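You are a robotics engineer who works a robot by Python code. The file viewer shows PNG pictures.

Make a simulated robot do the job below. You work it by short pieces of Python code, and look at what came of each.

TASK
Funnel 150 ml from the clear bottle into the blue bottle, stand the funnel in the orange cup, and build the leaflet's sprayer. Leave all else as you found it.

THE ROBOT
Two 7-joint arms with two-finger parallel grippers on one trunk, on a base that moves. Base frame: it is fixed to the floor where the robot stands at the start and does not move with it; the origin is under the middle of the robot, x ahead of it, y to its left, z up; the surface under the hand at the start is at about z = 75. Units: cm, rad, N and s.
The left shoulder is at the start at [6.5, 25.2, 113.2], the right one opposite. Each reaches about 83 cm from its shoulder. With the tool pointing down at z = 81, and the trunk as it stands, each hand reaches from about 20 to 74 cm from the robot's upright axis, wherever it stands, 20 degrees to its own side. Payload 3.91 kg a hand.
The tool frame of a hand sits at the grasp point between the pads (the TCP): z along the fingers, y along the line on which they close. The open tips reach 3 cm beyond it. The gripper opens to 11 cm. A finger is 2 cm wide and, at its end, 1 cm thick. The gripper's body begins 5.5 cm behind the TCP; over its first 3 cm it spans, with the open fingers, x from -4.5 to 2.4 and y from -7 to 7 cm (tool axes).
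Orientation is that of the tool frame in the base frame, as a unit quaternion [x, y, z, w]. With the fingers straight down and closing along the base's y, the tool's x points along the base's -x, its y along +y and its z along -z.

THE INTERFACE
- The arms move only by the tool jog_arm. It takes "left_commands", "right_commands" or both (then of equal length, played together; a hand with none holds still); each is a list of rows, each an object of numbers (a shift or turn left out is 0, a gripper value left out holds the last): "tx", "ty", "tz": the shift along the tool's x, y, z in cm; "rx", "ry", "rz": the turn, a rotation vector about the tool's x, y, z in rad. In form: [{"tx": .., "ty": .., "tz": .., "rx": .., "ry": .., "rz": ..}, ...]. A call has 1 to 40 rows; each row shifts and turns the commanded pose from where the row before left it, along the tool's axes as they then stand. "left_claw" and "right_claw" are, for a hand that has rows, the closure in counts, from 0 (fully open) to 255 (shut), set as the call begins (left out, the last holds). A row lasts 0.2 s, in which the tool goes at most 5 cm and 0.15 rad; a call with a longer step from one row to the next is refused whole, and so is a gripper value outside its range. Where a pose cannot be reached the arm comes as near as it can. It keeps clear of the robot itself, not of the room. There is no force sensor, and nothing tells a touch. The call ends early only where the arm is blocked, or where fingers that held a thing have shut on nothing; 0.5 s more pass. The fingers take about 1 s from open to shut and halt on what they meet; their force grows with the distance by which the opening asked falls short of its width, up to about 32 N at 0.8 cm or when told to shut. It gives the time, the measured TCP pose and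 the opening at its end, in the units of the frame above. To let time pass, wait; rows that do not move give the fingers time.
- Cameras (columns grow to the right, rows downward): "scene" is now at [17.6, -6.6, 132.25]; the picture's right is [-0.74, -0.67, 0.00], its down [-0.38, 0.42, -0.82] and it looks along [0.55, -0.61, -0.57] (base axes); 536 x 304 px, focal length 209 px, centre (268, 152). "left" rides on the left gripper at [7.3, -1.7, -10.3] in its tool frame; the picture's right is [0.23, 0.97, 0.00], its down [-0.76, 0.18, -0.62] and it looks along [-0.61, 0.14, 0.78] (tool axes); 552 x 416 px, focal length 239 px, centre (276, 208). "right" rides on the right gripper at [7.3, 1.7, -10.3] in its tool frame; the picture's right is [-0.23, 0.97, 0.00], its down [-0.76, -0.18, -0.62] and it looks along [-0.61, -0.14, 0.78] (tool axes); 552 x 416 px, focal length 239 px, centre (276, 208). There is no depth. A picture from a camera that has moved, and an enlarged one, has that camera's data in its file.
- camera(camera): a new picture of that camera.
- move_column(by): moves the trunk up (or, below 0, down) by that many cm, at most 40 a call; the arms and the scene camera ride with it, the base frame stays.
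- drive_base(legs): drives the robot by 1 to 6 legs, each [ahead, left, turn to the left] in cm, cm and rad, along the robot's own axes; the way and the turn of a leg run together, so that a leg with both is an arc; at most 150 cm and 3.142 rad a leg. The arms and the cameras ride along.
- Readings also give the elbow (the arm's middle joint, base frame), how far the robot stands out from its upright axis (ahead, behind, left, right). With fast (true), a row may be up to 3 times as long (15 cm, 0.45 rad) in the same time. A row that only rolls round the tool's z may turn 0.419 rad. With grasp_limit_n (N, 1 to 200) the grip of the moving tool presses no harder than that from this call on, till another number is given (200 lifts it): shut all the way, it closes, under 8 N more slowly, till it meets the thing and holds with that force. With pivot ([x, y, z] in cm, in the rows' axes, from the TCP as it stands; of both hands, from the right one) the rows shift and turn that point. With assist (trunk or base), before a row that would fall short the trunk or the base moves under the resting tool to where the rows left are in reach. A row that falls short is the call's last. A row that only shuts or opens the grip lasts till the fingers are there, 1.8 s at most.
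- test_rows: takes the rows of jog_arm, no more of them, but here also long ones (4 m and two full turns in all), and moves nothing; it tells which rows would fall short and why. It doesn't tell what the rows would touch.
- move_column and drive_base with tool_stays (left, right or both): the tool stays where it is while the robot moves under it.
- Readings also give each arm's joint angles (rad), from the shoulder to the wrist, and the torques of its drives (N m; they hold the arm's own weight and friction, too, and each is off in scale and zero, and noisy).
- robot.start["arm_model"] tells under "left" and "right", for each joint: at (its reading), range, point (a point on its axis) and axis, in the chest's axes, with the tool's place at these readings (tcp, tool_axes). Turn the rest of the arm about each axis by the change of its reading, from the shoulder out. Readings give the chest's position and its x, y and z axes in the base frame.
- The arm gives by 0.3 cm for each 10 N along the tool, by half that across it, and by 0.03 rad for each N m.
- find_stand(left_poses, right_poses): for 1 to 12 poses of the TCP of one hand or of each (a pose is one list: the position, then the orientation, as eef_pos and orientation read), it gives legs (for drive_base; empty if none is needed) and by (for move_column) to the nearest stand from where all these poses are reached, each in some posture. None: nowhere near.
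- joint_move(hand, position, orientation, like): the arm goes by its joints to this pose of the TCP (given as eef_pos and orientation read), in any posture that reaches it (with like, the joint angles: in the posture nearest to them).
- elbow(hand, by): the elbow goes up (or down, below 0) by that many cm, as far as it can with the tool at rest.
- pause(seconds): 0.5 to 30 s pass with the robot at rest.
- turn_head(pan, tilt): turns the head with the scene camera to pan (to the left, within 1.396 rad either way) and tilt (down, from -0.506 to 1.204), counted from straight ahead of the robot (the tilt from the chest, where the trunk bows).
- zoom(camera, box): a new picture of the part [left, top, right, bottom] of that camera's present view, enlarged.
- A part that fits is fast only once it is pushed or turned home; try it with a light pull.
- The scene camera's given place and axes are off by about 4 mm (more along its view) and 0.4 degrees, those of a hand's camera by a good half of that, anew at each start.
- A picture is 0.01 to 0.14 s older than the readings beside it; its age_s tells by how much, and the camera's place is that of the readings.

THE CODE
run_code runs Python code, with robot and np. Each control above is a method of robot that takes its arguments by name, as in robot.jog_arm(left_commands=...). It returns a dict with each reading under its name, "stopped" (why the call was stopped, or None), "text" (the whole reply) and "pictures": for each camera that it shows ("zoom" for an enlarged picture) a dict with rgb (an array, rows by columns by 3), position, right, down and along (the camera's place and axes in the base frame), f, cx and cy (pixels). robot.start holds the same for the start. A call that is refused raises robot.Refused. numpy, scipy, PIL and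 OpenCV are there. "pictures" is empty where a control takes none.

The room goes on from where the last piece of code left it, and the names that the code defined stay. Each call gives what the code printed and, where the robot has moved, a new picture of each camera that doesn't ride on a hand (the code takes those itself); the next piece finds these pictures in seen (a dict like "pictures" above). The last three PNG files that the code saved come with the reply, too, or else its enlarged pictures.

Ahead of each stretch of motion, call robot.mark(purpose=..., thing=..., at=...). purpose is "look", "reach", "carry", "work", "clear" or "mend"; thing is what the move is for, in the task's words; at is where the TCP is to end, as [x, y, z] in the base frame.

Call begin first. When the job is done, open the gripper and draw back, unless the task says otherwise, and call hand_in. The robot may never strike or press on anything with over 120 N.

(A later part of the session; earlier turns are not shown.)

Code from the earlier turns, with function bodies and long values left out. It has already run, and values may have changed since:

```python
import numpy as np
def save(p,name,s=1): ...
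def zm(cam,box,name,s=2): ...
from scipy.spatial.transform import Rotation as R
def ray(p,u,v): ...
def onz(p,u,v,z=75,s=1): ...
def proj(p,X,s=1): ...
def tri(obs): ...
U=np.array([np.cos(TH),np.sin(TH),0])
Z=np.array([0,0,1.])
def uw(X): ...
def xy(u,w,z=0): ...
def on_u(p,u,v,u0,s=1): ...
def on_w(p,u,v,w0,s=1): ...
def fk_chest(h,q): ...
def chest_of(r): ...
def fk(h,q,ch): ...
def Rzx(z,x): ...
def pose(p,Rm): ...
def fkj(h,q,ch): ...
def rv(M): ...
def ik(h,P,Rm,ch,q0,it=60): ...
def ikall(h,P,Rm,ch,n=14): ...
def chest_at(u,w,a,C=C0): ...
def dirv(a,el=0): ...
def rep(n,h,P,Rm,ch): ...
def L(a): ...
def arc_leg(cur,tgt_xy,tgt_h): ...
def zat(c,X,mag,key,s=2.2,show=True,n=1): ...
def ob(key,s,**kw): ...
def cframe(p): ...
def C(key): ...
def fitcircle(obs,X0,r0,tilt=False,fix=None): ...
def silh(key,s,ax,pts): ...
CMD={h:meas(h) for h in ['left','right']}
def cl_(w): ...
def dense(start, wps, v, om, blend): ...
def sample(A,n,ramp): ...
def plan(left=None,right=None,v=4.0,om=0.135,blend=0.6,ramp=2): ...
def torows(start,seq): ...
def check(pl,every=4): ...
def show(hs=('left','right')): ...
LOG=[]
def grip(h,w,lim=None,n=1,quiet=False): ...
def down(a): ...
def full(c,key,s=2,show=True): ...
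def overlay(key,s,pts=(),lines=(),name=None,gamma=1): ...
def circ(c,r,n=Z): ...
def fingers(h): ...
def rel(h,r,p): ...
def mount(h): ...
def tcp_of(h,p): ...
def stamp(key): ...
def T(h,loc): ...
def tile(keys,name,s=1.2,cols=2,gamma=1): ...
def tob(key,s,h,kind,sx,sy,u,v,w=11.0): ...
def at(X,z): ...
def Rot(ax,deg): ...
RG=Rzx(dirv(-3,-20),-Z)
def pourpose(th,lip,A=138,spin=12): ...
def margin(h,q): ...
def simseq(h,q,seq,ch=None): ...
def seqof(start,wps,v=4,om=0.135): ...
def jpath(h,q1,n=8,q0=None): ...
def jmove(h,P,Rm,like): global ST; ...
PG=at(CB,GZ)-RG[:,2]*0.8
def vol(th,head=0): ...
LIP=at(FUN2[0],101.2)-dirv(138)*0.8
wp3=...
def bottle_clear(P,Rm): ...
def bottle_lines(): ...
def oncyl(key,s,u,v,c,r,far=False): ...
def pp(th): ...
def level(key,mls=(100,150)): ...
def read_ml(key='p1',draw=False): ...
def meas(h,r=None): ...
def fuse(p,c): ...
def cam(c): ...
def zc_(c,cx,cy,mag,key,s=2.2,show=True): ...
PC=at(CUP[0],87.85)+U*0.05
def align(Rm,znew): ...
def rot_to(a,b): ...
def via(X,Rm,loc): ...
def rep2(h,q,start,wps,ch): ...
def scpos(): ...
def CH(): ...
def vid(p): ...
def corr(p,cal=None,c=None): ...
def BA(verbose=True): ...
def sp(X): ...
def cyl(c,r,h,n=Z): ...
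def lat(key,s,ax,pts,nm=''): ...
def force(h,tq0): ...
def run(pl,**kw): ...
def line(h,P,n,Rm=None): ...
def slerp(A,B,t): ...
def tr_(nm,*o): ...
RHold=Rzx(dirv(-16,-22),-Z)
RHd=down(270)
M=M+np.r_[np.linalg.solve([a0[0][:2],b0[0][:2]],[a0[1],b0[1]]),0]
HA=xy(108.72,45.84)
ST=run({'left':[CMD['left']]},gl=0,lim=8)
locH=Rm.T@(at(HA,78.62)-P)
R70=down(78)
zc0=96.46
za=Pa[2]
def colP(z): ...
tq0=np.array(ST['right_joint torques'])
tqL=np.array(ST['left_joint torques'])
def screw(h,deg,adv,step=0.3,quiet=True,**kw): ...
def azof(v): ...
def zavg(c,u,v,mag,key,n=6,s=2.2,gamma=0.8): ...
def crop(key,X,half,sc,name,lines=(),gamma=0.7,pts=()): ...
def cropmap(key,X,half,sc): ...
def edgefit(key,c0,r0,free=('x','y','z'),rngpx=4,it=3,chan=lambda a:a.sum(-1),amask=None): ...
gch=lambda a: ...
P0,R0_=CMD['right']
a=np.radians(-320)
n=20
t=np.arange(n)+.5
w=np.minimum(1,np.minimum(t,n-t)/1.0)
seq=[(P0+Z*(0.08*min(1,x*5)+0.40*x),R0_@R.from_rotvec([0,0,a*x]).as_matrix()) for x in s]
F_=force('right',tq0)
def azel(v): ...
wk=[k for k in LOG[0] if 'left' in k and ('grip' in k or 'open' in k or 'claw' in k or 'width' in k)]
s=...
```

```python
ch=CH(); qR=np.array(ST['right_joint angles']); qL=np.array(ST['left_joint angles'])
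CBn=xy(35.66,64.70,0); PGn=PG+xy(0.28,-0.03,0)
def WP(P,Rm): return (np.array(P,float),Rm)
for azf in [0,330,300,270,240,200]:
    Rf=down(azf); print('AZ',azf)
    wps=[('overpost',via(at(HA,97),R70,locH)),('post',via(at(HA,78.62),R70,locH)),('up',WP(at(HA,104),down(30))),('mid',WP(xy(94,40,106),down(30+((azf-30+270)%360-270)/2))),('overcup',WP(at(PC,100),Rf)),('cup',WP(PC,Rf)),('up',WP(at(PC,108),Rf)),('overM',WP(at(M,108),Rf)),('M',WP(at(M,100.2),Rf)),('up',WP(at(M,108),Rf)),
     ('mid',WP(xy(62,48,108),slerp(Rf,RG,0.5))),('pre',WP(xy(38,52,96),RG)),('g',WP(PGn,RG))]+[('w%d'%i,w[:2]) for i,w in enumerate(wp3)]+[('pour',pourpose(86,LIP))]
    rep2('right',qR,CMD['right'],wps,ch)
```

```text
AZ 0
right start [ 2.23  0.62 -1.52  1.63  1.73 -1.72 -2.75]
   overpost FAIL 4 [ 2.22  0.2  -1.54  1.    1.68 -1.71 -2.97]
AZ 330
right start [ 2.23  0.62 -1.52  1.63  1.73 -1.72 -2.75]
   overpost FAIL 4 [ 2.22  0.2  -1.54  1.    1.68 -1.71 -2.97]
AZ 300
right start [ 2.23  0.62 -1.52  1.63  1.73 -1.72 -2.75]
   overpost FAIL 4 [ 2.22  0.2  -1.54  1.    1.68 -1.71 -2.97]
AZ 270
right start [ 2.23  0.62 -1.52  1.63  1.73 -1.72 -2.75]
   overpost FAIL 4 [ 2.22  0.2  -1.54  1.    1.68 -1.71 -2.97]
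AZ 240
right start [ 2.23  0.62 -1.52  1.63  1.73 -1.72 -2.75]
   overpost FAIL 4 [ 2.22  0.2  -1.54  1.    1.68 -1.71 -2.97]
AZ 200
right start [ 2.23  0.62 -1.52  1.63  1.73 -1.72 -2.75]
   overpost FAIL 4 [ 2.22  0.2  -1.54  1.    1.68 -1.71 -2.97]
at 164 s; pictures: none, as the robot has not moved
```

```python
RP=down(20)
for azf in [330,280,240]:
    Rf=down(azf); print('AZ',azf)
    wps=[('overpost',via(at(HA,97),down(50),locH)),('post',via(at(HA,78.62),RP,locH)),('up',WP(at(HA,104),down(0))),('overcup',WP(at(PC,104),Rf)),('cup',WP(PC,Rf)),('up',WP(at(PC,108),Rf)),('overM',WP(at(M,108),Rf)),('M',WP(at(M,100.2),Rf)),('up',WP(at(M,108),Rf)),
     ('mid',WP(xy(62,48,108),slerp(Rf,RG,0.5))),('pre',WP(xy(38,52,96),RG)),('g',WP(PGn,RG))]+[('w%d'%i,w[:2]) for i,w in enumerate(wp3)]+[('pour',pourpose(86,LIP))]
    rep2('right',qR,CMD['right'],wps,ch)
for nm,(P_,R_) in [('g',(PGn,RG)),('pour',pourpose(86,LIP))]:
    print(nm)
    for q,pts,m in sorted(ikall('right',P_,R_,ch,20),key=lambda x:-x[2])[:6]: print('  ',q,uw(pts[3]).round(),round(m,2))
```

```text
AZ 330
right start [ 2.23  0.62 -1.52  1.63  1.73 -1.72 -2.75]
   overpost [ 2.22  0.12 -1.57  0.86  1.69 -1.7  -2.54] el [ 79.  40. 119.] wr [109.  46. 124.] elu 79.0 m 0.29
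   post [ 1.95  0.13 -1.68  0.9   1.57 -1.42 -2.  ] el [ 79.  40. 110.] wr [109.  46. 105.] elu 79.0 m 0.33
   up [ 2.22  0.12 -1.58  0.87  1.7  -1.69 -1.67] el [ 79.  40. 119.] wr [109.  46. 123.] elu 79.0 m 0.32
   overcup [ 2.31  0.82 -1.53  2.23  1.86 -1.65 -0.47] el [ 57.  47. 120.] wr [ 84.  33. 123.] elu 77.0 m 0.28
   cup [ 2.01  0.81 -1.76  2.26  1.42 -1.42 -0.43] el [ 58.  48. 112.] wr [ 84.  33. 107.] elu 58.0 m 0.23
   up [ 2.38  0.8  -1.48  2.18  1.96 -1.71 -0.48] el [ 57.  47. 122.] wr [ 84.  33. 127.] elu 58.0 m 0.23
   overM [ 2.31  0.61 -1.54  1.6   1.8  -1.75 -0.88] el [ 64.  46. 121.] wr [ 94.  44. 127.] elu 64.0 m 0.26
   M [ 2.2   0.64 -1.6   1.67  1.7  -1.62 -0.86] el [ 63.  47. 117.] wr [ 94.  44. 119.] elu 64.0 m 0.29
   up [ 2.31  0.61 -1.54  1.6   1.8  -1.75 -0.88] el [ 64.  46. 121.] wr [ 94.  44. 127.] elu 64.0 m 0.26
   mid FAIL 11 [ 2.39  1.93 -1.44  2.51  1.46 -1.32 -0.17]
AZ 280
right start [ 2.23  0.62 -1.52  1.63  1.73 -1.72 -2.75]
   overpost [ 2.22  0.12 -1.57  0.86  1.69 -1.7  -2.54] el [ 79.  40. 119.] wr [109.  46. 124.] elu 79.0 m 0.29
   post [ 1.95  0.13 -1.68  0.9   1.57 -1.42 -2.  ] el [ 79.  40. 110.] wr [109.  46. 105.] elu 79.0 m 0.33
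   up [ 2.22  0.12 -1.58  0.87  1.7  -1.69 -1.67] el [ 79.  40. 119.] wr [109.  46. 123.] elu 79.0 m 0.32
   overcup [ 2.36  0.82 -1.58  2.23  1.87 -1.61  0.39] el [ 57.  47. 121.] wr [ 84.  33. 123.] elu 77.0 m 0.28
   cup [ 2.07  0.81 -1.82  2.26  1.43 -1.38  0.44] el [ 58.  48. 113.] wr [ 84.  33. 107.] elu 58.0 m 0.23
   up [ 2.43  0.8  -1.54  2.18  1.97 -1.67  0.38] el [ 57.  46. 123.] wr [ 84.  33. 127.] elu 58.0 m 0.23
   overM [ 2.35  0.61 -1.59  1.6   1.83 -1.71 -0.02] el [ 64.  46. 122.] wr [ 94.  44. 127.] elu 64.0 m 0.29
   M [ 2.24  0.63 -1.66  1.67  1.73 -1.58  0.01] el [ 63.  47. 118.] wr [ 94.  44. 119.] elu 64.0 m 0.33
   up [ 2.35  0.61 -1.59  1.6   1.83 -1.71 -0.02] el [ 64.  46. 122.] wr [ 94.  44. 127.] elu 64.0 m 0.29
   mid FAIL 8 [ 2.5   1.63 -1.55  2.47  1.44 -1.6   0.45]
AZ 240
right start [ 2.23  0.62 -1.52  1.63  1.73 -1.72 -2.75]
   overpost [ 2.22  0.12 -1.57  0.86  1.69 -1.7  -2.54] el [ 79.  40. 119.] wr [109.  46. 124.] elu 79.0 m 0.29
   post [ 1.95  0.13 -1.68  0.9   1.57 -1.42 -2.  ] el [ 79.  40. 110.] wr [109.  46. 105.] elu 79.0 m 0.33
   up [ 2.22  0.12 -1.58  0.87  1.7  -1.69 -1.67] el [ 79.  40. 119.] wr [109.  46. 123.] elu 79.0 m 0.32
   overcup [ 2.41  0.82 -1.63  2.23  1.89 -1.58  1.08] el [ 57.  47. 122.] wr [ 84.  33. 123.] elu 78.0 m 0.28
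   cup [ 2.11  0.8  -1.87  2.26  1.45 -1.35  1.15] el [ 58.  48. 114.] wr [ 84.  33. 107.] elu 58.0 m 0.23
   up [ 2.48  0.8  -1.59  2.18  1.98 -1.64  1.06] el [ 57.  46. 124.] wr [ 84.  33. 127.] elu 58.0 m 0.23
   overM [ 2.39  0.6  -1.64  1.6   1.85 -1.68  0.67] el [ 64.  46. 123.] wr [ 94.  44. 127.] elu 64.0 m 0.32
   M [ 2.27  0.63 -1.7   1.67  1.75 -1.55  0.7 ] el [ 63.  47. 119.] wr [ 94.  44. 119.] elu 64.0 m 0.36
   up [ 2.39  0.6  -1.64  1.6   1.85 -1.68  0.67] el [ 64.  46. 123.] wr [ 94.  44. 127.] elu 64.0 m 0.32
   mid FAIL 8 [ 2.6   1.54 -1.66  2.46  1.42 -1.72  0.94]
g
   [-0.35  0.64  0.87  1.86  0.21 -0.48  0.82] [30. 16. 95.] 0.66
   [-0.4   0.68  0.85  1.86  0.14 -0.47  0.93] [29. 16. 96.] 0.66
   [ 1.12  0.15  1.71  1.86  0.43 -1.31 -1.18] [65. 34. 87.] 0.55
   [ 1.71  1.98 -2.08  1.86 -0.59 -0.71  2.44] [ 27.  27. 115.] 0.49
   [ 1.46  1.94 -1.93  1.86 -0.62 -0.78  2.57] [ 28.  29. 117.] 0.43
   [-0.62  2.28 -0.83  1.86 -0.41 -1.33 -2.7 ] [ 50.  46. 121.] 0.29
pour
   [ 2.49  0.98 -2.32  2.37  0.1  -1.45  0.41] [ 51.  46. 120.] 0.15
   [ 2.23  1.08 -2.01  2.37  0.06 -1.47  0.23] [ 49.  47. 115.] 0.15
   [ 0.75 -0.22  0.13  2.37 -0.22 -1.24 -1.71] [71. 19. 83.] 0.15
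   [ 0.9   0.73 -0.45  2.37 -0.13 -1.43 -0.67] [51. 38. 91.] 0.15
   [ 0.87  0.68 -0.4   2.37 -0.14 -1.42 -0.73] [51. 37. 90.] 0.15
   [ 0.73 -0.    0.02  2.37 -0.22 -1.29 -1.47] [65. 23. 82.] 0.15
at 164 s; pictures: none, as the robot has not moved
```

```python
SH=xy(58,14.7,0)
def pol(az,rho,z,taz,el): return (at(SH+rho*dirv(az),z),Rzx(dirv(taz,el),-Z-dirv(taz)))
Rf=down(240)
out_=[pol(40,48,111,45,-65),pol(15,51,113,18,-40),pol(-10,51,111,0,-28),WP(xy(38,56,102),RG),WP(xy(36.1,57,88.5),RG),WP(PGn,RG)]
carry_=[WP(at(PGn,94),RG),WP(xy(41,63,107),Rzx(dirv(0,-20),-Z)),pol(0,51,112,8,-20),WP(xy(72,62,111),wp3[2][1]),WP(xy(84,55.5,103),wp3[3][1]),wp3[4][:2]]
wps=[('overpost',via(at(HA,97),down(50),locH)),('post',via(at(HA,78.62),RP,locH)),('up',WP(at(HA,104),down(330))),('overcup',WP(at(PC,104),Rf)),('cup',WP(PC,Rf)),('up',WP(at(PC,108),Rf)),('overM',WP(at(M,108),Rf)),('M',WP(at(M,100.2),Rf)),('up',WP(at(M,106),Rf))]+[('o%d'%i,w) for i,w in enumerate(out_)]+[('c%d'%i,w) for i,w in enumerate(carry_)]+[('pour',pourpose(86,LIP))]
rep2('right',qR,CMD['right'],wps,ch)
RT2=Rzx(dirv(-10,-6),-Z); locS=np.array([0.6,0,2.0]); STUB=at(M,95.7)
wl=[('back',WP(CMD['left'][0]-4*RHold[:,2]+3*Z,RHold)),('stub',via(STUB,RT2,locS)),('up',via(STUB+20*Z,RT2,locS)),('park',via(xy(114,36,112),Rzx(dirv(15,-6),-Z),locS))]
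rep2('left',qL,CMD['left'],wl,ch)
```

```text
right start [ 2.23  0.62 -1.52  1.63  1.73 -1.72 -2.75]
   overpost [ 2.22  0.12 -1.57  0.86  1.69 -1.7  -2.54] el [ 79.  40. 119.] wr [109.  46. 124.] elu 79.0 m 0.29
   post [ 1.95  0.13 -1.68  0.9   1.57 -1.42 -2.  ] el [ 79.  40. 110.] wr [109.  46. 105.] elu 79.0 m 0.33
   up [ 2.22  0.12 -1.59  0.87  1.7  -1.69 -1.15] el [ 79.  40. 119.] wr [109.  46. 123.] elu 79.0 m 0.32
   overcup [ 2.38  0.82 -1.61  2.23  1.88 -1.6   1.09] el [ 57.  47. 121.] wr [ 84.  33. 123.] elu 77.0 m 0.28
   cup [ 2.09  0.8  -1.84  2.26  1.44 -1.37  1.14] el [ 58.  48. 113.] wr [ 84.  33. 107.] elu 58.0 m 0.23
   up [ 2.45  0.8  -1.56  2.18  1.98 -1.66  1.07] el [ 57.  46. 123.] wr [ 84.  33. 127.] elu 58.0 m 0.23
   overM [ 2.37  0.6  -1.62  1.6   1.84 -1.7   0.68] el [ 64.  46. 122.] wr [ 94.  44. 127.] elu 64.0 m 0.31
   M [ 2.25  0.63 -1.68  1.67  1.74 -1.57  0.71] el [ 63.  47. 119.] wr [ 94.  44. 119.] elu 64.0 m 0.34
   up [ 2.34  0.61 -1.63  1.62  1.81 -1.67  0.69] el [ 64.  46. 121.] wr [ 94.  44. 125.] elu 64.0 m 0.34
   o0 [ 2.43  0.92 -1.61  1.86  1.54 -1.48  0.89] el [ 53.  46. 122.] wr [ 83.  46. 128.] elu 62.0 m 0.37
   o1 [ 2.47  1.41 -1.65  2.04  1.04 -1.38  1.03] el [ 38.  42. 116.] wr [ 67.  50. 125.] elu 52.0 m 0.47
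   o2 [ 2.48  1.97 -1.64  2.16  0.77 -1.25  0.92] el [ 28.  29. 109.] wr [ 49.  48. 120.] elu 37.0 m 0.34
   o3 [ 2.46  2.55 -1.81  2.34  0.54 -0.81  0.81] el [ 27.  11. 102.] wr [ 39.  38. 108.] elu 27.0 m 0.01
   o4 [ 2.48  2.56 -2.21  2.1  -0.02 -0.51  1.2 ] el [ 27.  10. 101.] wr [37. 39. 95.] elu 27.0 m 0.01
   o5 [ 2.63  2.39 -2.31  1.86 -0.02 -0.47  1.21] el [28. 17. 99.] wr [37. 46. 93.] elu 28.0 m 0.05
   c0 [ 2.39  2.32 -2.06  1.98  0.19 -0.55  1.2 ] el [ 26.  18. 105.] wr [ 37.  46. 100.] elu 27.0 m 0.2
   c1 [ 2.13  2.25 -1.59  2.18  0.58 -0.76  1.08] el [ 25.  19. 112.] wr [ 41.  45. 113.] elu 25.0 m 0.26
   c2 [ 2.15  1.82 -1.47  2.22  0.6  -1.1   1.17] el [ 30.  32. 113.] wr [ 56.  48. 118.] elu 30.0 m 0.28
   c3 [ 2.11  1.57 -1.46  2.26  0.65 -1.09  0.88] el [ 35.  39. 114.] wr [ 64.  46. 118.] elu 35.0 m 0.25
   c4 [ 1.99  1.32 -1.61  2.3   0.34 -1.01  0.55] el [ 42.  44. 112.] wr [ 72.  42. 110.] elu 42.0 m 0.2
   c5 [ 1.95  1.16 -1.71  2.36  0.12 -1.31  0.39] el [ 46.  46. 111.] wr [ 76.  38. 107.] elu 46.0 m 0.16
   pour [ 2.01  1.11 -1.77  2.37  0.04 -1.47  0.12] el [ 48.  46. 112.] wr [ 77.  37. 107.] elu 48.0 m 0.15
left start [ 1.04  0.05 -0.99  1.57  0.44 -0.65  0.07]
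   back [ 1.03  0.13 -0.95  1.8   0.45 -0.8   0.12] el [110.  -6.  86.] wr [101.  22.  96.] elu 110.0 m 0.47
   stub [ 0.98 -0.03 -0.86  1.77  0.21 -0.65  0.18] el [105.  -3.  85.] wr [98. 24. 98.] elu 109.0 m 0.37
   up [ 1.36 -0.2  -0.71  1.87  0.33 -1.12  0.26] el [107.   7.  94.] wr [ 98.  24. 118.] elu 107.0 m 0.2
   park [ 1.19  0.09 -0.5   2.1   0.15 -1.21  0.32] el [112.  -2.  90.] wr [109.  16. 115.] elu 112.0 m 0.23
at 164 s; pictures: none, as the robot has not moved
```

```python
zat('scene',at(HA,79.5),6,'sp',2.5,n=3,show=False)
overlay('sp',2.5,lines=[circ(at(HA,80.6),1.27)[k:k+2] for k in range(0,48,3)]+[circ(at(HA,76),1.27)[k:k+2] for k in range(0,48,3)],gamma=0.6)
wp=[via(at(M+2*U,98),down(72),locH),via(at(HA-2.5*U,94),down(40),locH),via(at(HA,86),RP,locH),via(at(HA,81.2),RP,locH)+(2.0,)]
pl=plan(right=wp,v=3.5); check(pl)
```

```text
right 12 rows
   3 tcp [101.4  45.1 103.4] wr [101.  45. 122.] el [ 71.  45. 119.] [ 2.21  0.4  -1.56  1.33  1.7  -1.69 -2.45]
   7 tcp [108.1  45.8  95.4] wr [108.  46. 114.] el [ 78.  41. 115.] [ 2.09  0.18 -1.63  0.98  1.64 -1.56 -2.05]
   11 tcp [108.7  45.8  88.7] wr [109.  46. 108.] el [ 78.  41. 111.] [ 1.99  0.14 -1.67  0.92  1.59 -1.46 -1.99]
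every row is in reach
at 164 s; pictures: scene, sp.png
```

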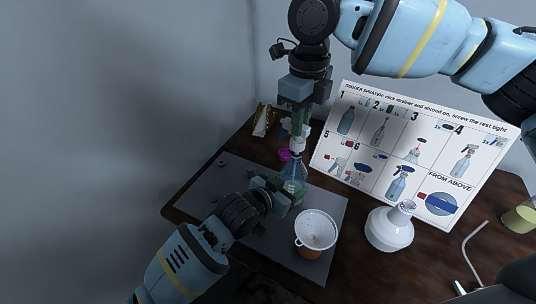

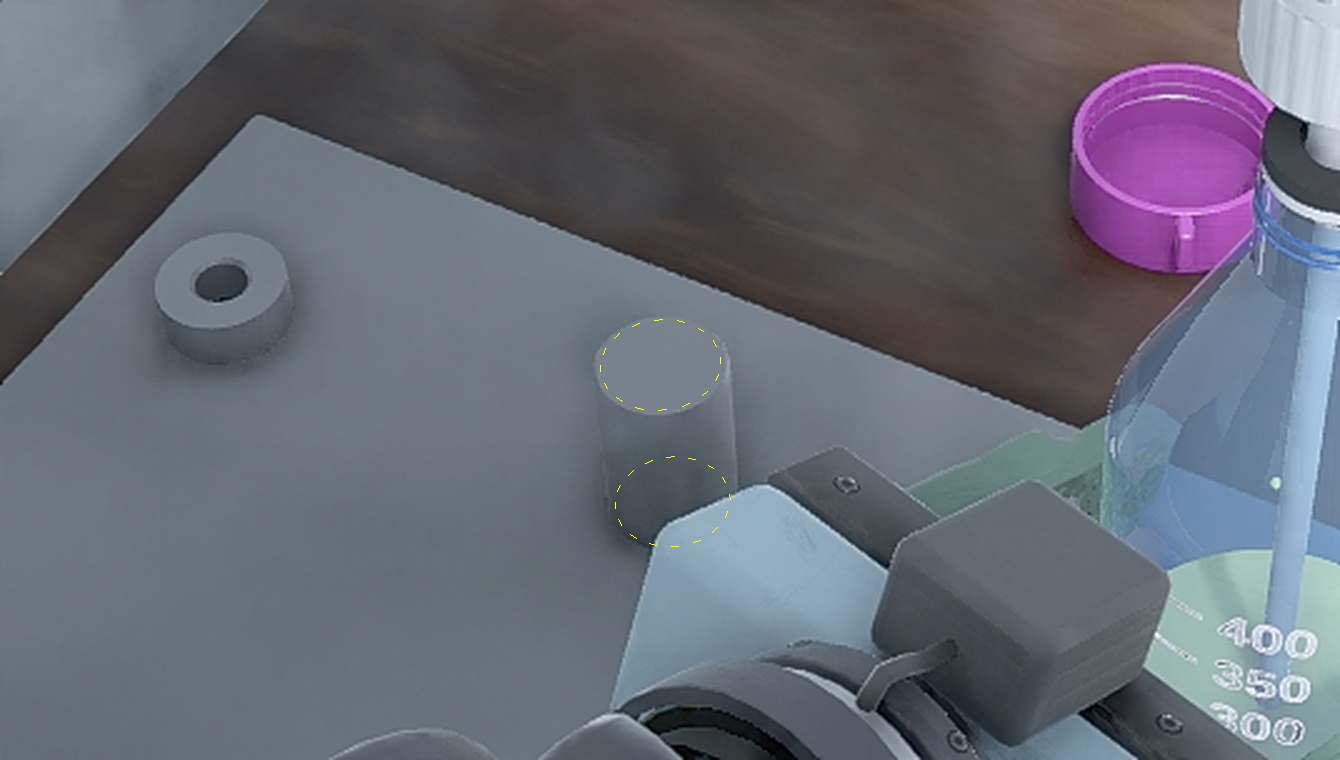

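```python
PHP=xy(108.84,45.80,86.15)
wp=[(xy(96,44.5,105.6),down(66)),(xy(102,45.2,105.0),down(20)),(xy(108.2,45.8,98),down(320)),(PHP+4.0*Z,RHd),(PHP+2.4*Z,RHd,1.5)]
pl=plan(right=wp)
robot.mark(purpose='mend',thing='spray head (back to its post)',at=L(PHP))
r=run(pl); tq1=np.array(ST['right_joint torques']); print(uw(T('right',locH)))
e=at(HA,0)-at(T('right',locH),0); print('e',uw(e))
if np.linalg.norm(e)<0.12:
    r=run({'right':line('right',PHP+1.5*Z+0.5*e,3)},quiet=True); F_=force('right',tq1); print(uw(T('right',locH)),F_)
    if F_[2]<3:
        r=run({'right':line('right',PHP+0.05*Z+0.5*e,3)},quiet=True); print(uw(T('right',locH)),force('right',tq1))
zat('scene',at(HA,81),6,'sp2',2.5,n=3)
```

```text
t 170.0 chest [ 75.55  -3.37 114.17]
right tcp [108.85  45.8   88.56] err [0.01 0.   0.01] rot [0.02 0.1  0.03] grip 1.67 el [ 79.  40. 112.] q [ 2.03  0.13 -1.75  0.91  1.67 -1.41 -0.08] tq [21.99, 0.07, 6.56, -0.98, 0.15, 0.05, 0.05]
[108.81  45.83  81.02]
e [-0.09  0.01  0.  ]
[108.74  45.88  80.1 ] [ 0.82  0.45 -0.73]
[108.69  45.88  78.62] [0.22 0.11 0.18]
at 172 s; pictures: scene, sp2.png
```

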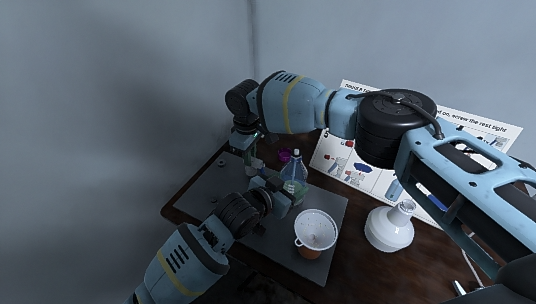

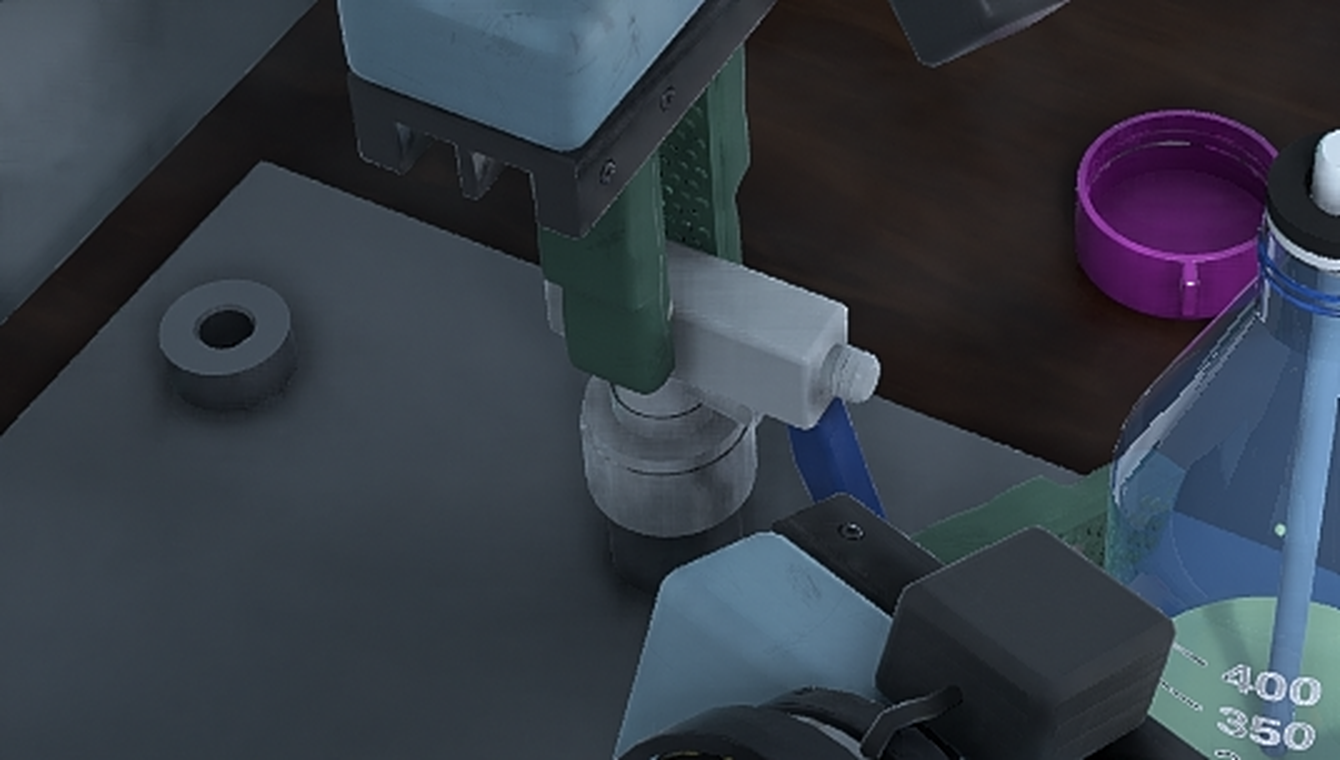

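```python
PHP2=CMD['right'][0].copy()
def dash(c,r,n=Z): cc=circ(c,r,n); return [cc[k:k+2] for k in range(0,48,3)]
zat('scene',at(M,95.5),6,'st1',2.5,n=4,show=False)
crop('st1',at(M,95.2),2.6,190,'st1.png',lines=[circ(at(M,96.0),0.58)[::2],circ(at(M,95.2),1.26)[::2],circ(at(M,94.6),1.37)[::2]],gamma=0.55)
zat('scene',xy(84.1,32.86,85),4.5,'fu1',2.5,n=2,show=False); overlay('fu1',2.5,lines=dash(xy(84.1,32.86,86.5),4.7))
for i,g in enumerate(LOG[34:44]):
    s='%d t%.0f '%(i+34,g['time_s'])
    for h in ['left','right']:
        Rq=R.from_quat(g[h+'_orientation']).as_matrix(); s+=' | %s z%s x%s w%s'%(uw(np.array(g[h+'_eef_pos'])).round(2),azel(Rq[:,2]),azel(Rq[:,0]),g[h+'_grip_width'])
    print(s)
```

```text
34 t108  | [110.64  38.17  99.05] z(-18, 23) x(-121, 28) w1.28 | [ 96.11  49.21 111.8 ] z(125, -35) x(-55, -55) w1.08
35 t109  | [110.83  38.17  98.94] z(-18, 23) x(-121, 28) w1.28 | [ 96.14  49.11 111.7 ] z(125, -35) x(-55, -55) w1.08
36 t109  | [110.79  38.12  99.  ] z(-18, 23) x(-121, 28) w4.99 | [ 96.01  49.35 111.95] z(125, -35) x(-55, -55) w1.08
37 t114  | [114.13  31.98  84.57] z(0, -62) x(180, -28) w4.99 | [ 94.05  44.23 116.87] z(151, -90) x(-70, 0) w1.08
38 t116  | [114.14  31.99  84.57] z(0, -62) x(180, -28) w4.99 | [94.21 44.22 98.69] z(133, -90) x(-70, 0) w1.07
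39 t118  | [114.13  31.99  84.57] z(0, -62) x(180, -28) w4.99 | [94.02 44.47 98.13] z(133, -90) x(-70, 0) w1.07
40 t118  | [114.11  31.97  84.6 ] z(0, -62) x(180, -28) w4.99 | [94.06 44.43 98.13] z(151, -90) x(-70, 0) w1.08
41 t119  | [114.13  31.98  84.58] z(0, -62) x(180, -28) w4.99 | [94.11 44.35 97.93] z(151, -90) x(-70, 0) w5.01
42 t120  | [114.28  31.96  79.66] z(0, -62) x(180, -28) w4.99 | [ 84.98  48.58 103.97] z(108, -70) x(-72, -20) w5.01
43 t121  | [114.13  32.08  79.57] z(0, -62) x(180, -28) w4.99 | [ 84.99  48.6  103.97] z(109, -70) x(-72, -20) w5.01
at 172 s; pictures: st1.png, fu1.png
```

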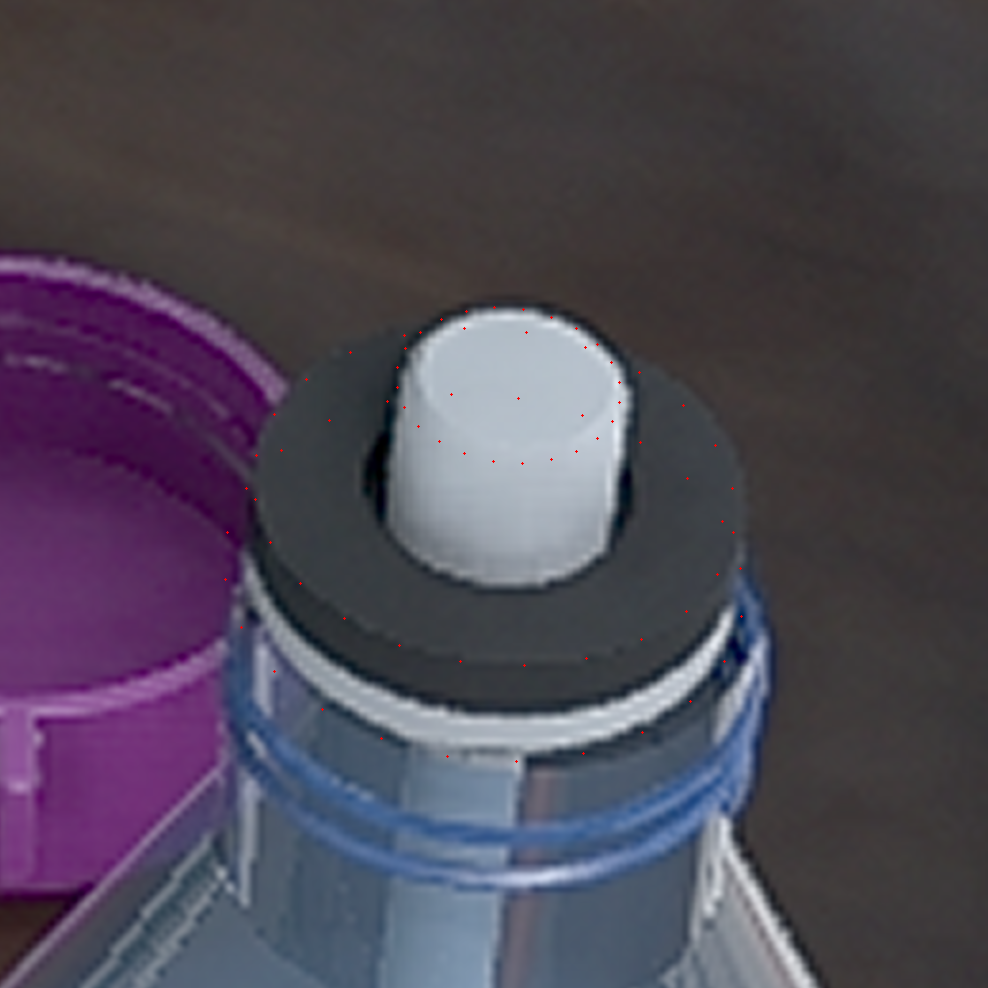

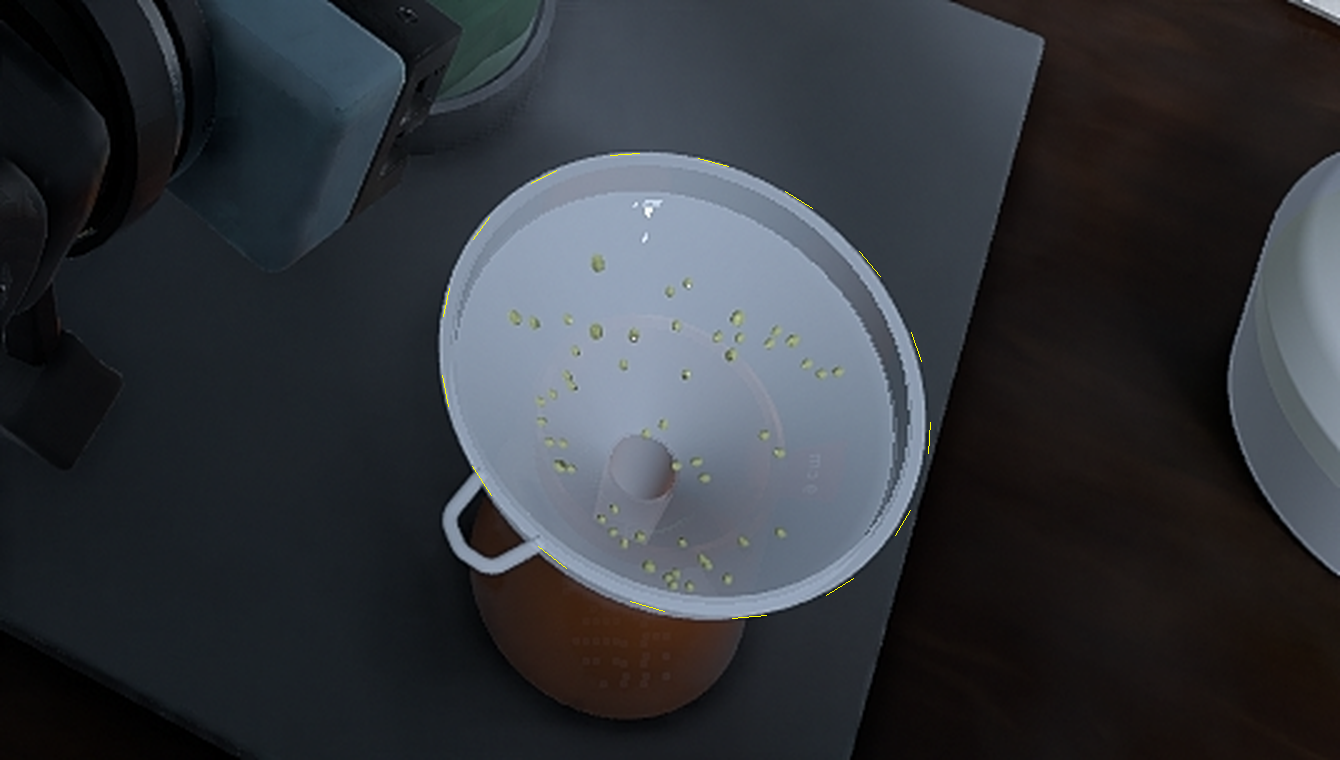

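```python
RT2=Rzx(dirv(-10,-3),-Z); locS=np.array([0.68,0,2.0]); STUB=at(M+0.06*U,95.72); Rf=down(275)
robot.mark(purpose='mend',thing='dip tube (out again for the top-up)',at=L(via(STUB,RT2,locS)[0]))
r=run({'left':[CMD['left']],'right':[CMD['right']]},gl=9.2,gr=4.5,lim=200,quiet=True)
pr=plan(right=[(at(PHP2,96),RHd),(xy(104,45.8,107),RHd),(xy(79,45,110),Rf)],v=4.2)['right']
pL=plan(left=[via(STUB,RT2,locS)],v=2.0)['left']
pl={'right':pr+[pr[-1]]*2,'left':[CMD['left']]*(len(pr)+2-len(pL))+pL}
print(len(pr),len(pL)); check(pl)
```

```text
14 9
right 16 rows
   3 tcp [107.9  45.8  97.7] wr [108.  46. 117.] el [ 77.  42. 117.] [ 2.16  0.18 -1.69  1.    1.72 -1.55 -0.04]
   7 tcp [ 98.5  45.6 107.6] wr [ 99.  46. 127.] el [ 68.  45. 122.] [ 2.34  0.48 -1.62  1.4   1.82 -1.7   0.06]
   11 tcp [ 82.9  45.1 109.5] wr [ 83.  45. 129.] el [ 53.  47. 122.] [ 2.43  0.93 -1.58  1.89  1.88 -1.77  0.07]
   15 tcp [ 79.  45. 110.] wr [ 79.  45. 129.] el [ 49.  46. 121.] [ 2.45  1.04 -1.57  1.98  1.9  -1.81  0.04]
left 16 rows
   3 tcp [94.7 42.5 84.3] wr [100.  26.  91.] el [108.  -4.  86.] [ 1.04  0.05 -0.99  1.57  0.44 -0.65  0.07]
   7 tcp [94.7 42.5 84.8] wr [99. 25. 92.] el [108.  -4.  86.] [ 1.04  0.05 -0.98  1.58  0.43 -0.65  0.07]
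   11 tcp [94.6 42.4 91.3] wr [99. 24. 95.] el [106.  -4.  85.] [ 0.98  0.01 -0.9   1.7   0.3  -0.61  0.12]
   15 tcp [94.5 42.3 96.5] wr [98. 24. 97.] el [104.  -4.  85.] [ 0.95 -0.04 -0.84  1.77  0.21 -0.58  0.15]
every row is in reach
at 173 s; pictures: scene
```

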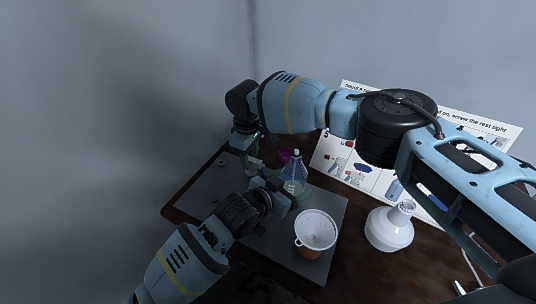

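```python
r=run(pl,gr=11.0)
r=grip('left',3.0,quiet=True)
for c,k,s,mg in [('scene','st2',2.5,6),('right','rt2',2.2,5),('left','lt2',2.2,3)]:
    zat(c,at(M,95.5),mg,k,s,n=3,show=False); overlay(k,s,lines=fingers('left')+dash(at(M,96.03),0.58)+dash(at(M,95.22),1.28),gamma=0.65)
P_,R_=meas('left'); print('stub top in tool',R_.T@(at(M,96.03)-P_),'gasket',R_.T@(at(M,95.22)-P_))
```

```text
t 176.3 chest [ 75.54  -3.58 114.1 ]
right tcp [ 78.86  44.96 110.09] err [-0.14 -0.04  0.09] rot [ 0.15  0.13 -0.21] grip 10.98 el [ 49.  46. 121.] q [ 2.47  1.04 -1.59  1.97  1.91 -1.8   0.04] tq [12.91, -4.2, 7.72, -2.55, 0.18, 0.0, 0.11]
left tcp [94.46 42.25 96.5 ] err [-0.08 -0.1  -0.  ] rot [ 0.38  0.08 -0.06] grip 9.16 el [104.  -4.  84.] q [ 0.95 -0.04 -0.84  1.77  0.21 -0.59  0.14] tq [12.67, -8.02, 4.03, 7.16, -0.32, 0.72, -0.03]
stub top in tool [0.35 0.03 2.08] gasket [1.16 0.03 2.13]
at 177 s; pictures: scene, st2.png, rt2.png, lt2.png
```

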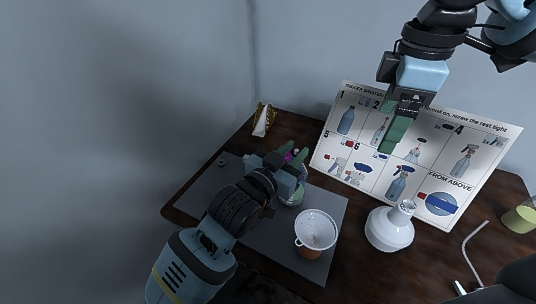

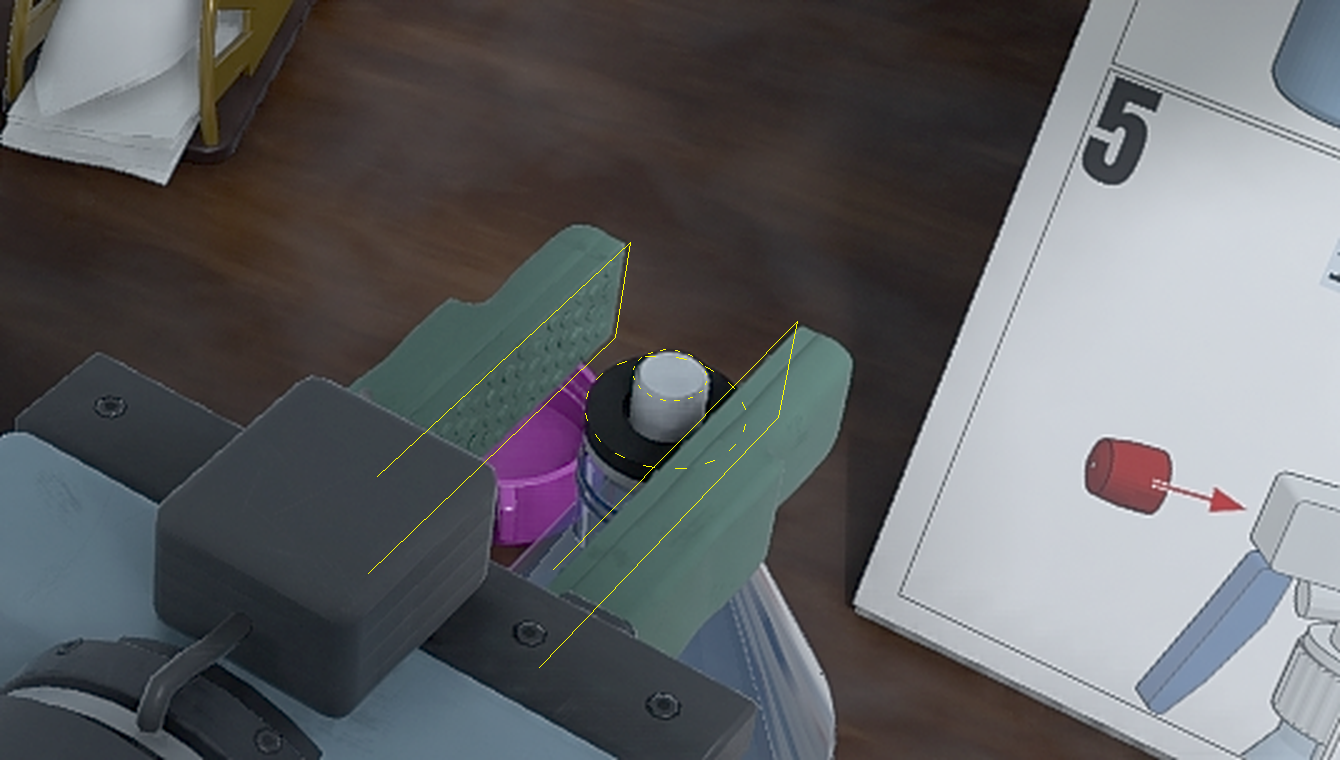

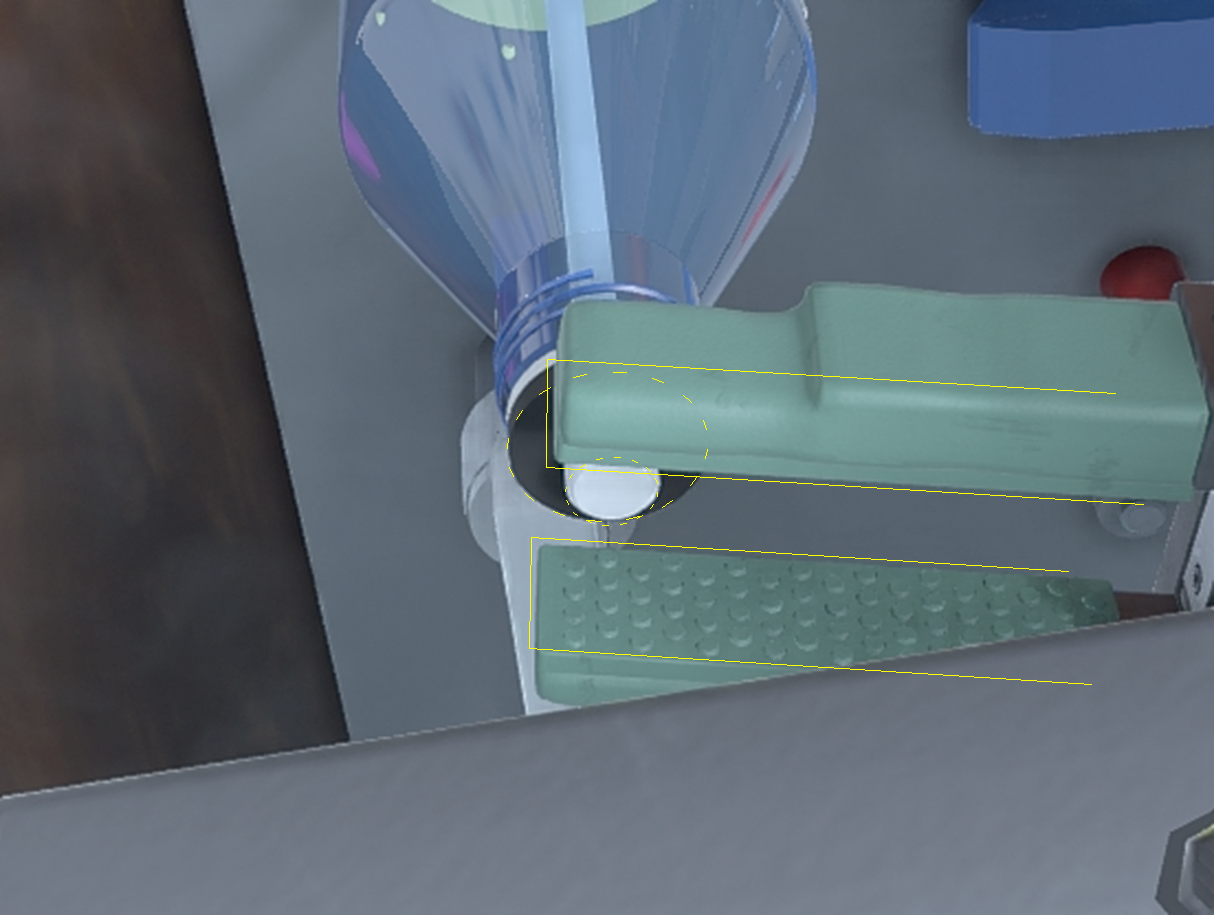

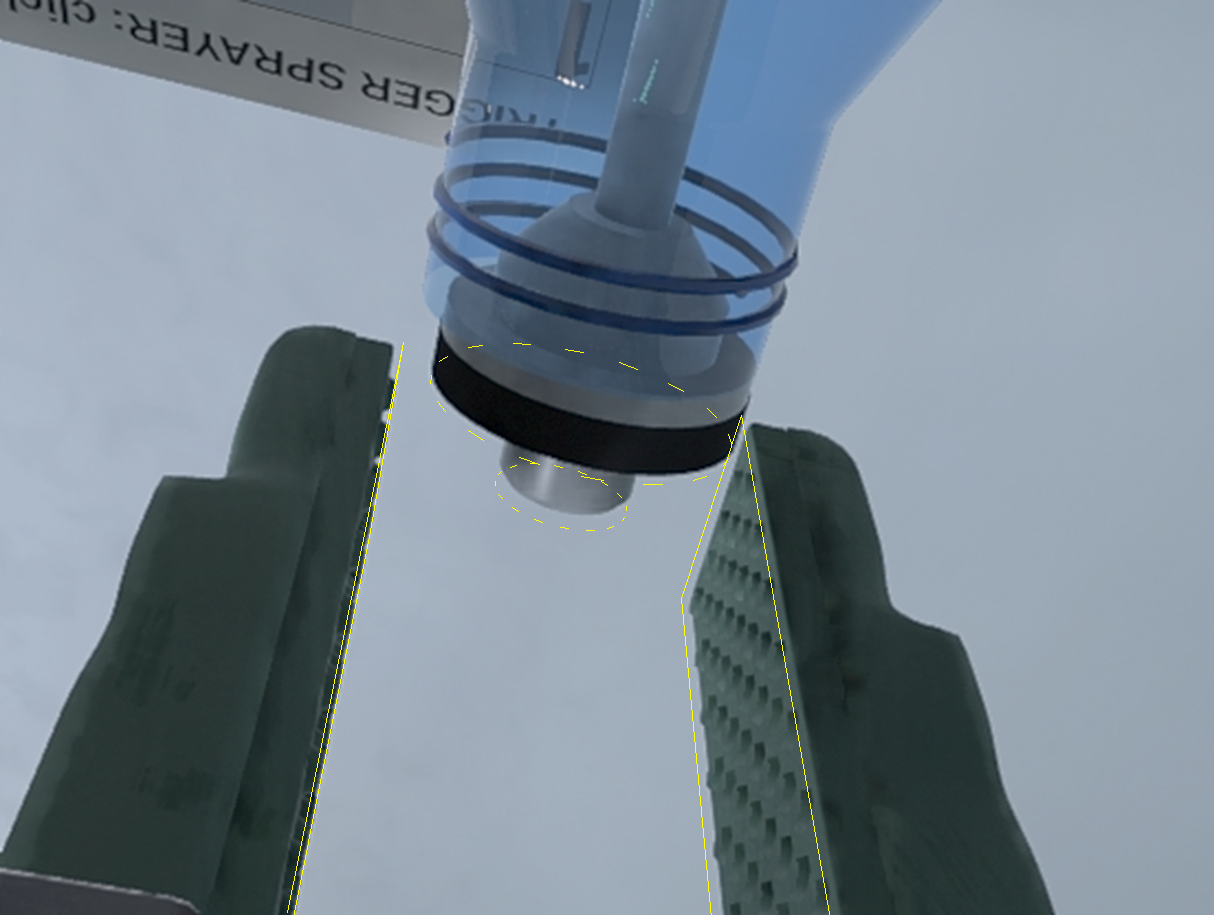

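```python
r=grip('left',0,lim=15); PST=CMD['left'][0].copy(); PSTm=meas('left')
robot.mark(purpose='mend',thing='dip tube (out again for the top-up)',at=L(PST+13*Z))
r=run(plan(left=[(PST+13*Z,RT2)],v=2.5))
for c,k,s,mg in [('scene','st3',2.5,5),('right','rt3',2.2,4)]:
    zat(c,at(M,92.5),mg,k,s,n=2,show=False); overlay(k,s,lines=dash(at(M,94.6),1.3)+[[at(M,89),at(M,100)]],gamma=0.65)
```

```text
t 178.9 chest [ 75.55  -3.58 114.1 ]
left tcp [94.47 42.26 96.5 ] err [-0.07 -0.09 -0.  ] rot [0.4  0.06 0.04] grip 1.02 el [104.  -4.  84.] q [ 0.95 -0.04 -0.84  1.77  0.21 -0.59  0.14] tq [12.39, -8.04, 3.84, 7.12, -0.28, 0.76, 0.01]
t 180.9 chest [ 75.55  -3.59 114.1 ]
left tcp [ 94.46  42.27 109.51] err [-0.08 -0.07  0.01] rot [ 0.4   0.1  -0.01] grip 1.02 el [105.   3.  89.] q [ 1.16 -0.15 -0.75  1.88  0.27 -0.93  0.19] tq [14.15, -7.89, 4.0, 5.6, -0.47, 0.7, -0.02]
at 181 s; pictures: scene, st3.png, rt3.png
```

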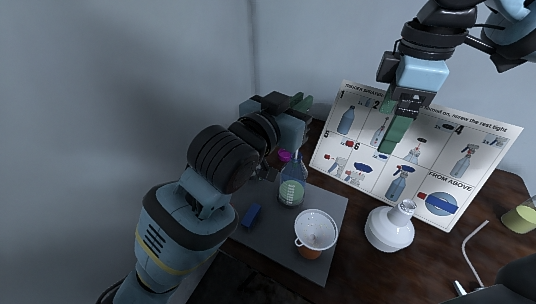

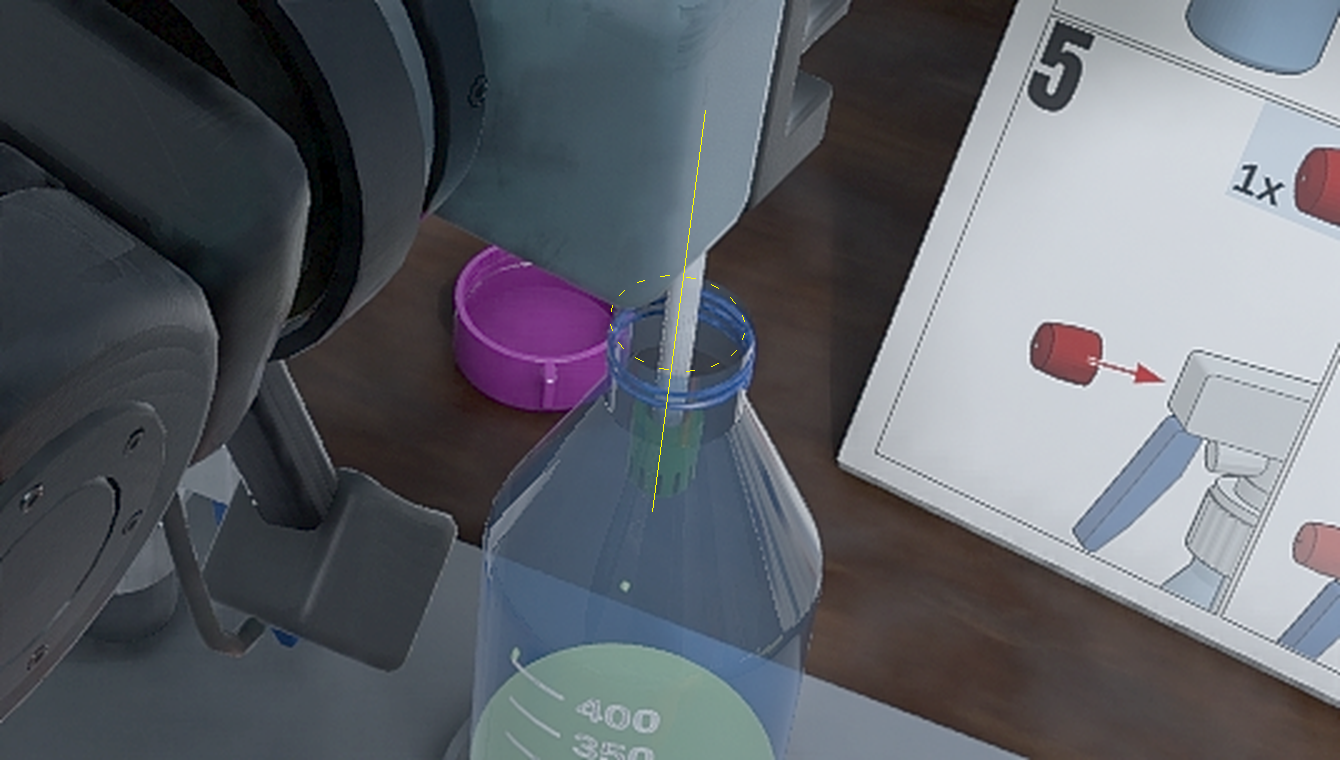

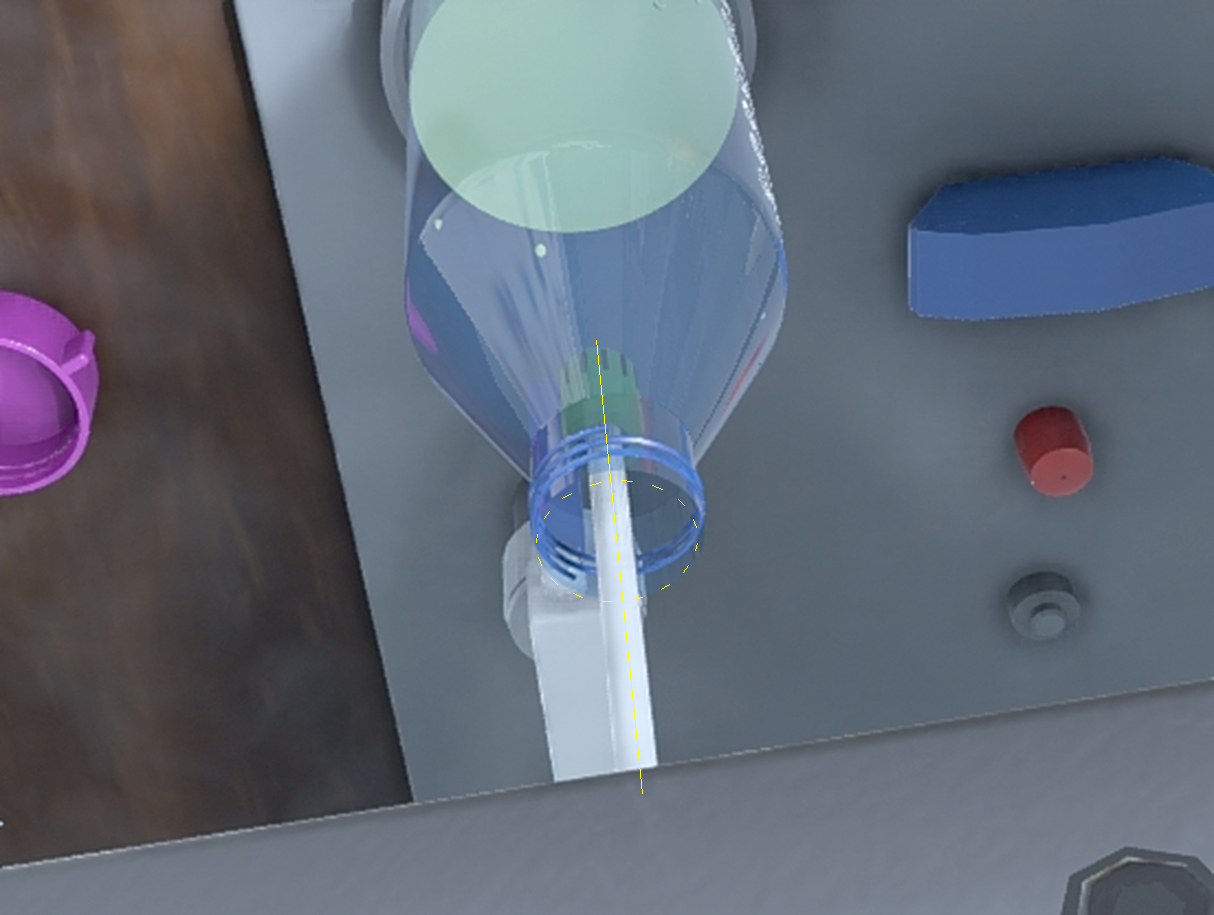

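```python
RPK=Rzx(dirv(8,-3),-Z); PARK=xy(112,34,114)
pL=plan(left=[(PST+20*Z,RT2,2.0),(PST+20.5*Z+3*U,RT2,2.0),(PARK,RPK)],v=3.0)['left']
PFC=xy(84.24,32.88,87.85)
pr=plan(right=[(xy(83.2,34.5,99),Rf),(at(PFC,93),Rf),(PFC,Rf,2.0)],v=3.5)['right']
k0=len(pL)-4
pl={'left':pL+[pL[-1]]*(k0+len(pr)-len(pL)),'right':[CMD['right']]*k0+pr}
check(pl)
```

```text
left 20 rows
   3 tcp [ 94.7  42.3 115.3] wr [ 98.  24. 116.] el [106.   5.  93.] [ 1.28 -0.2  -0.7   1.88  0.3  -1.04  0.21]
   7 tcp [102.1  39.7 116.1] wr [104.  21. 117.] el [109.   3.  92.] [ 1.28 -0.09 -0.6   1.96  0.35 -1.1   0.2 ]
   11 tcp [111.4  34.4 114.1] wr [109.  16. 115.] el [112.  -2.  90.] [ 1.19  0.07 -0.47  2.1   0.29 -1.14  0.23]
   15 tcp [112.  34. 114.] wr [109.  15. 115.] el [112.  -2.  90.] [ 1.18  0.08 -0.47  2.11  0.29 -1.14  0.23]
   19 tcp [112.  34. 114.] wr [109.  15. 115.] el [112.  -2.  90.] [ 1.18  0.08 -0.47  2.11  0.29 -1.14  0.23]
right 20 rows
   3 tcp [ 79.  45. 110.] wr [ 79.  45. 129.] el [ 49.  46. 121.] [ 2.47  1.04 -1.59  1.97  1.91 -1.8   0.03]
   7 tcp [ 79.  45. 110.] wr [ 79.  45. 129.] el [ 49.  46. 121.] [ 2.47  1.04 -1.59  1.97  1.91 -1.8   0.03]
   11 tcp [ 80.8  40.4 105.2] wr [ 81.  40. 124.] el [ 51.  46. 120.] [ 2.4   1.   -1.63  2.13  1.86 -1.67  0.2 ]
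   15 tcp [84.  33.3 94.4] wr [ 84.  33. 113.] el [ 57.  48. 117.] [ 2.22  0.84 -1.75  2.28  1.62 -1.45  0.5 ]
   19 tcp [84.2 32.9 87.8] wr [ 84.  33. 107.] el [ 58.  48. 114.] [ 2.09  0.8  -1.85  2.26  1.44 -1.36  0.53]
every row is in reach
at 181 s; pictures: scene
```

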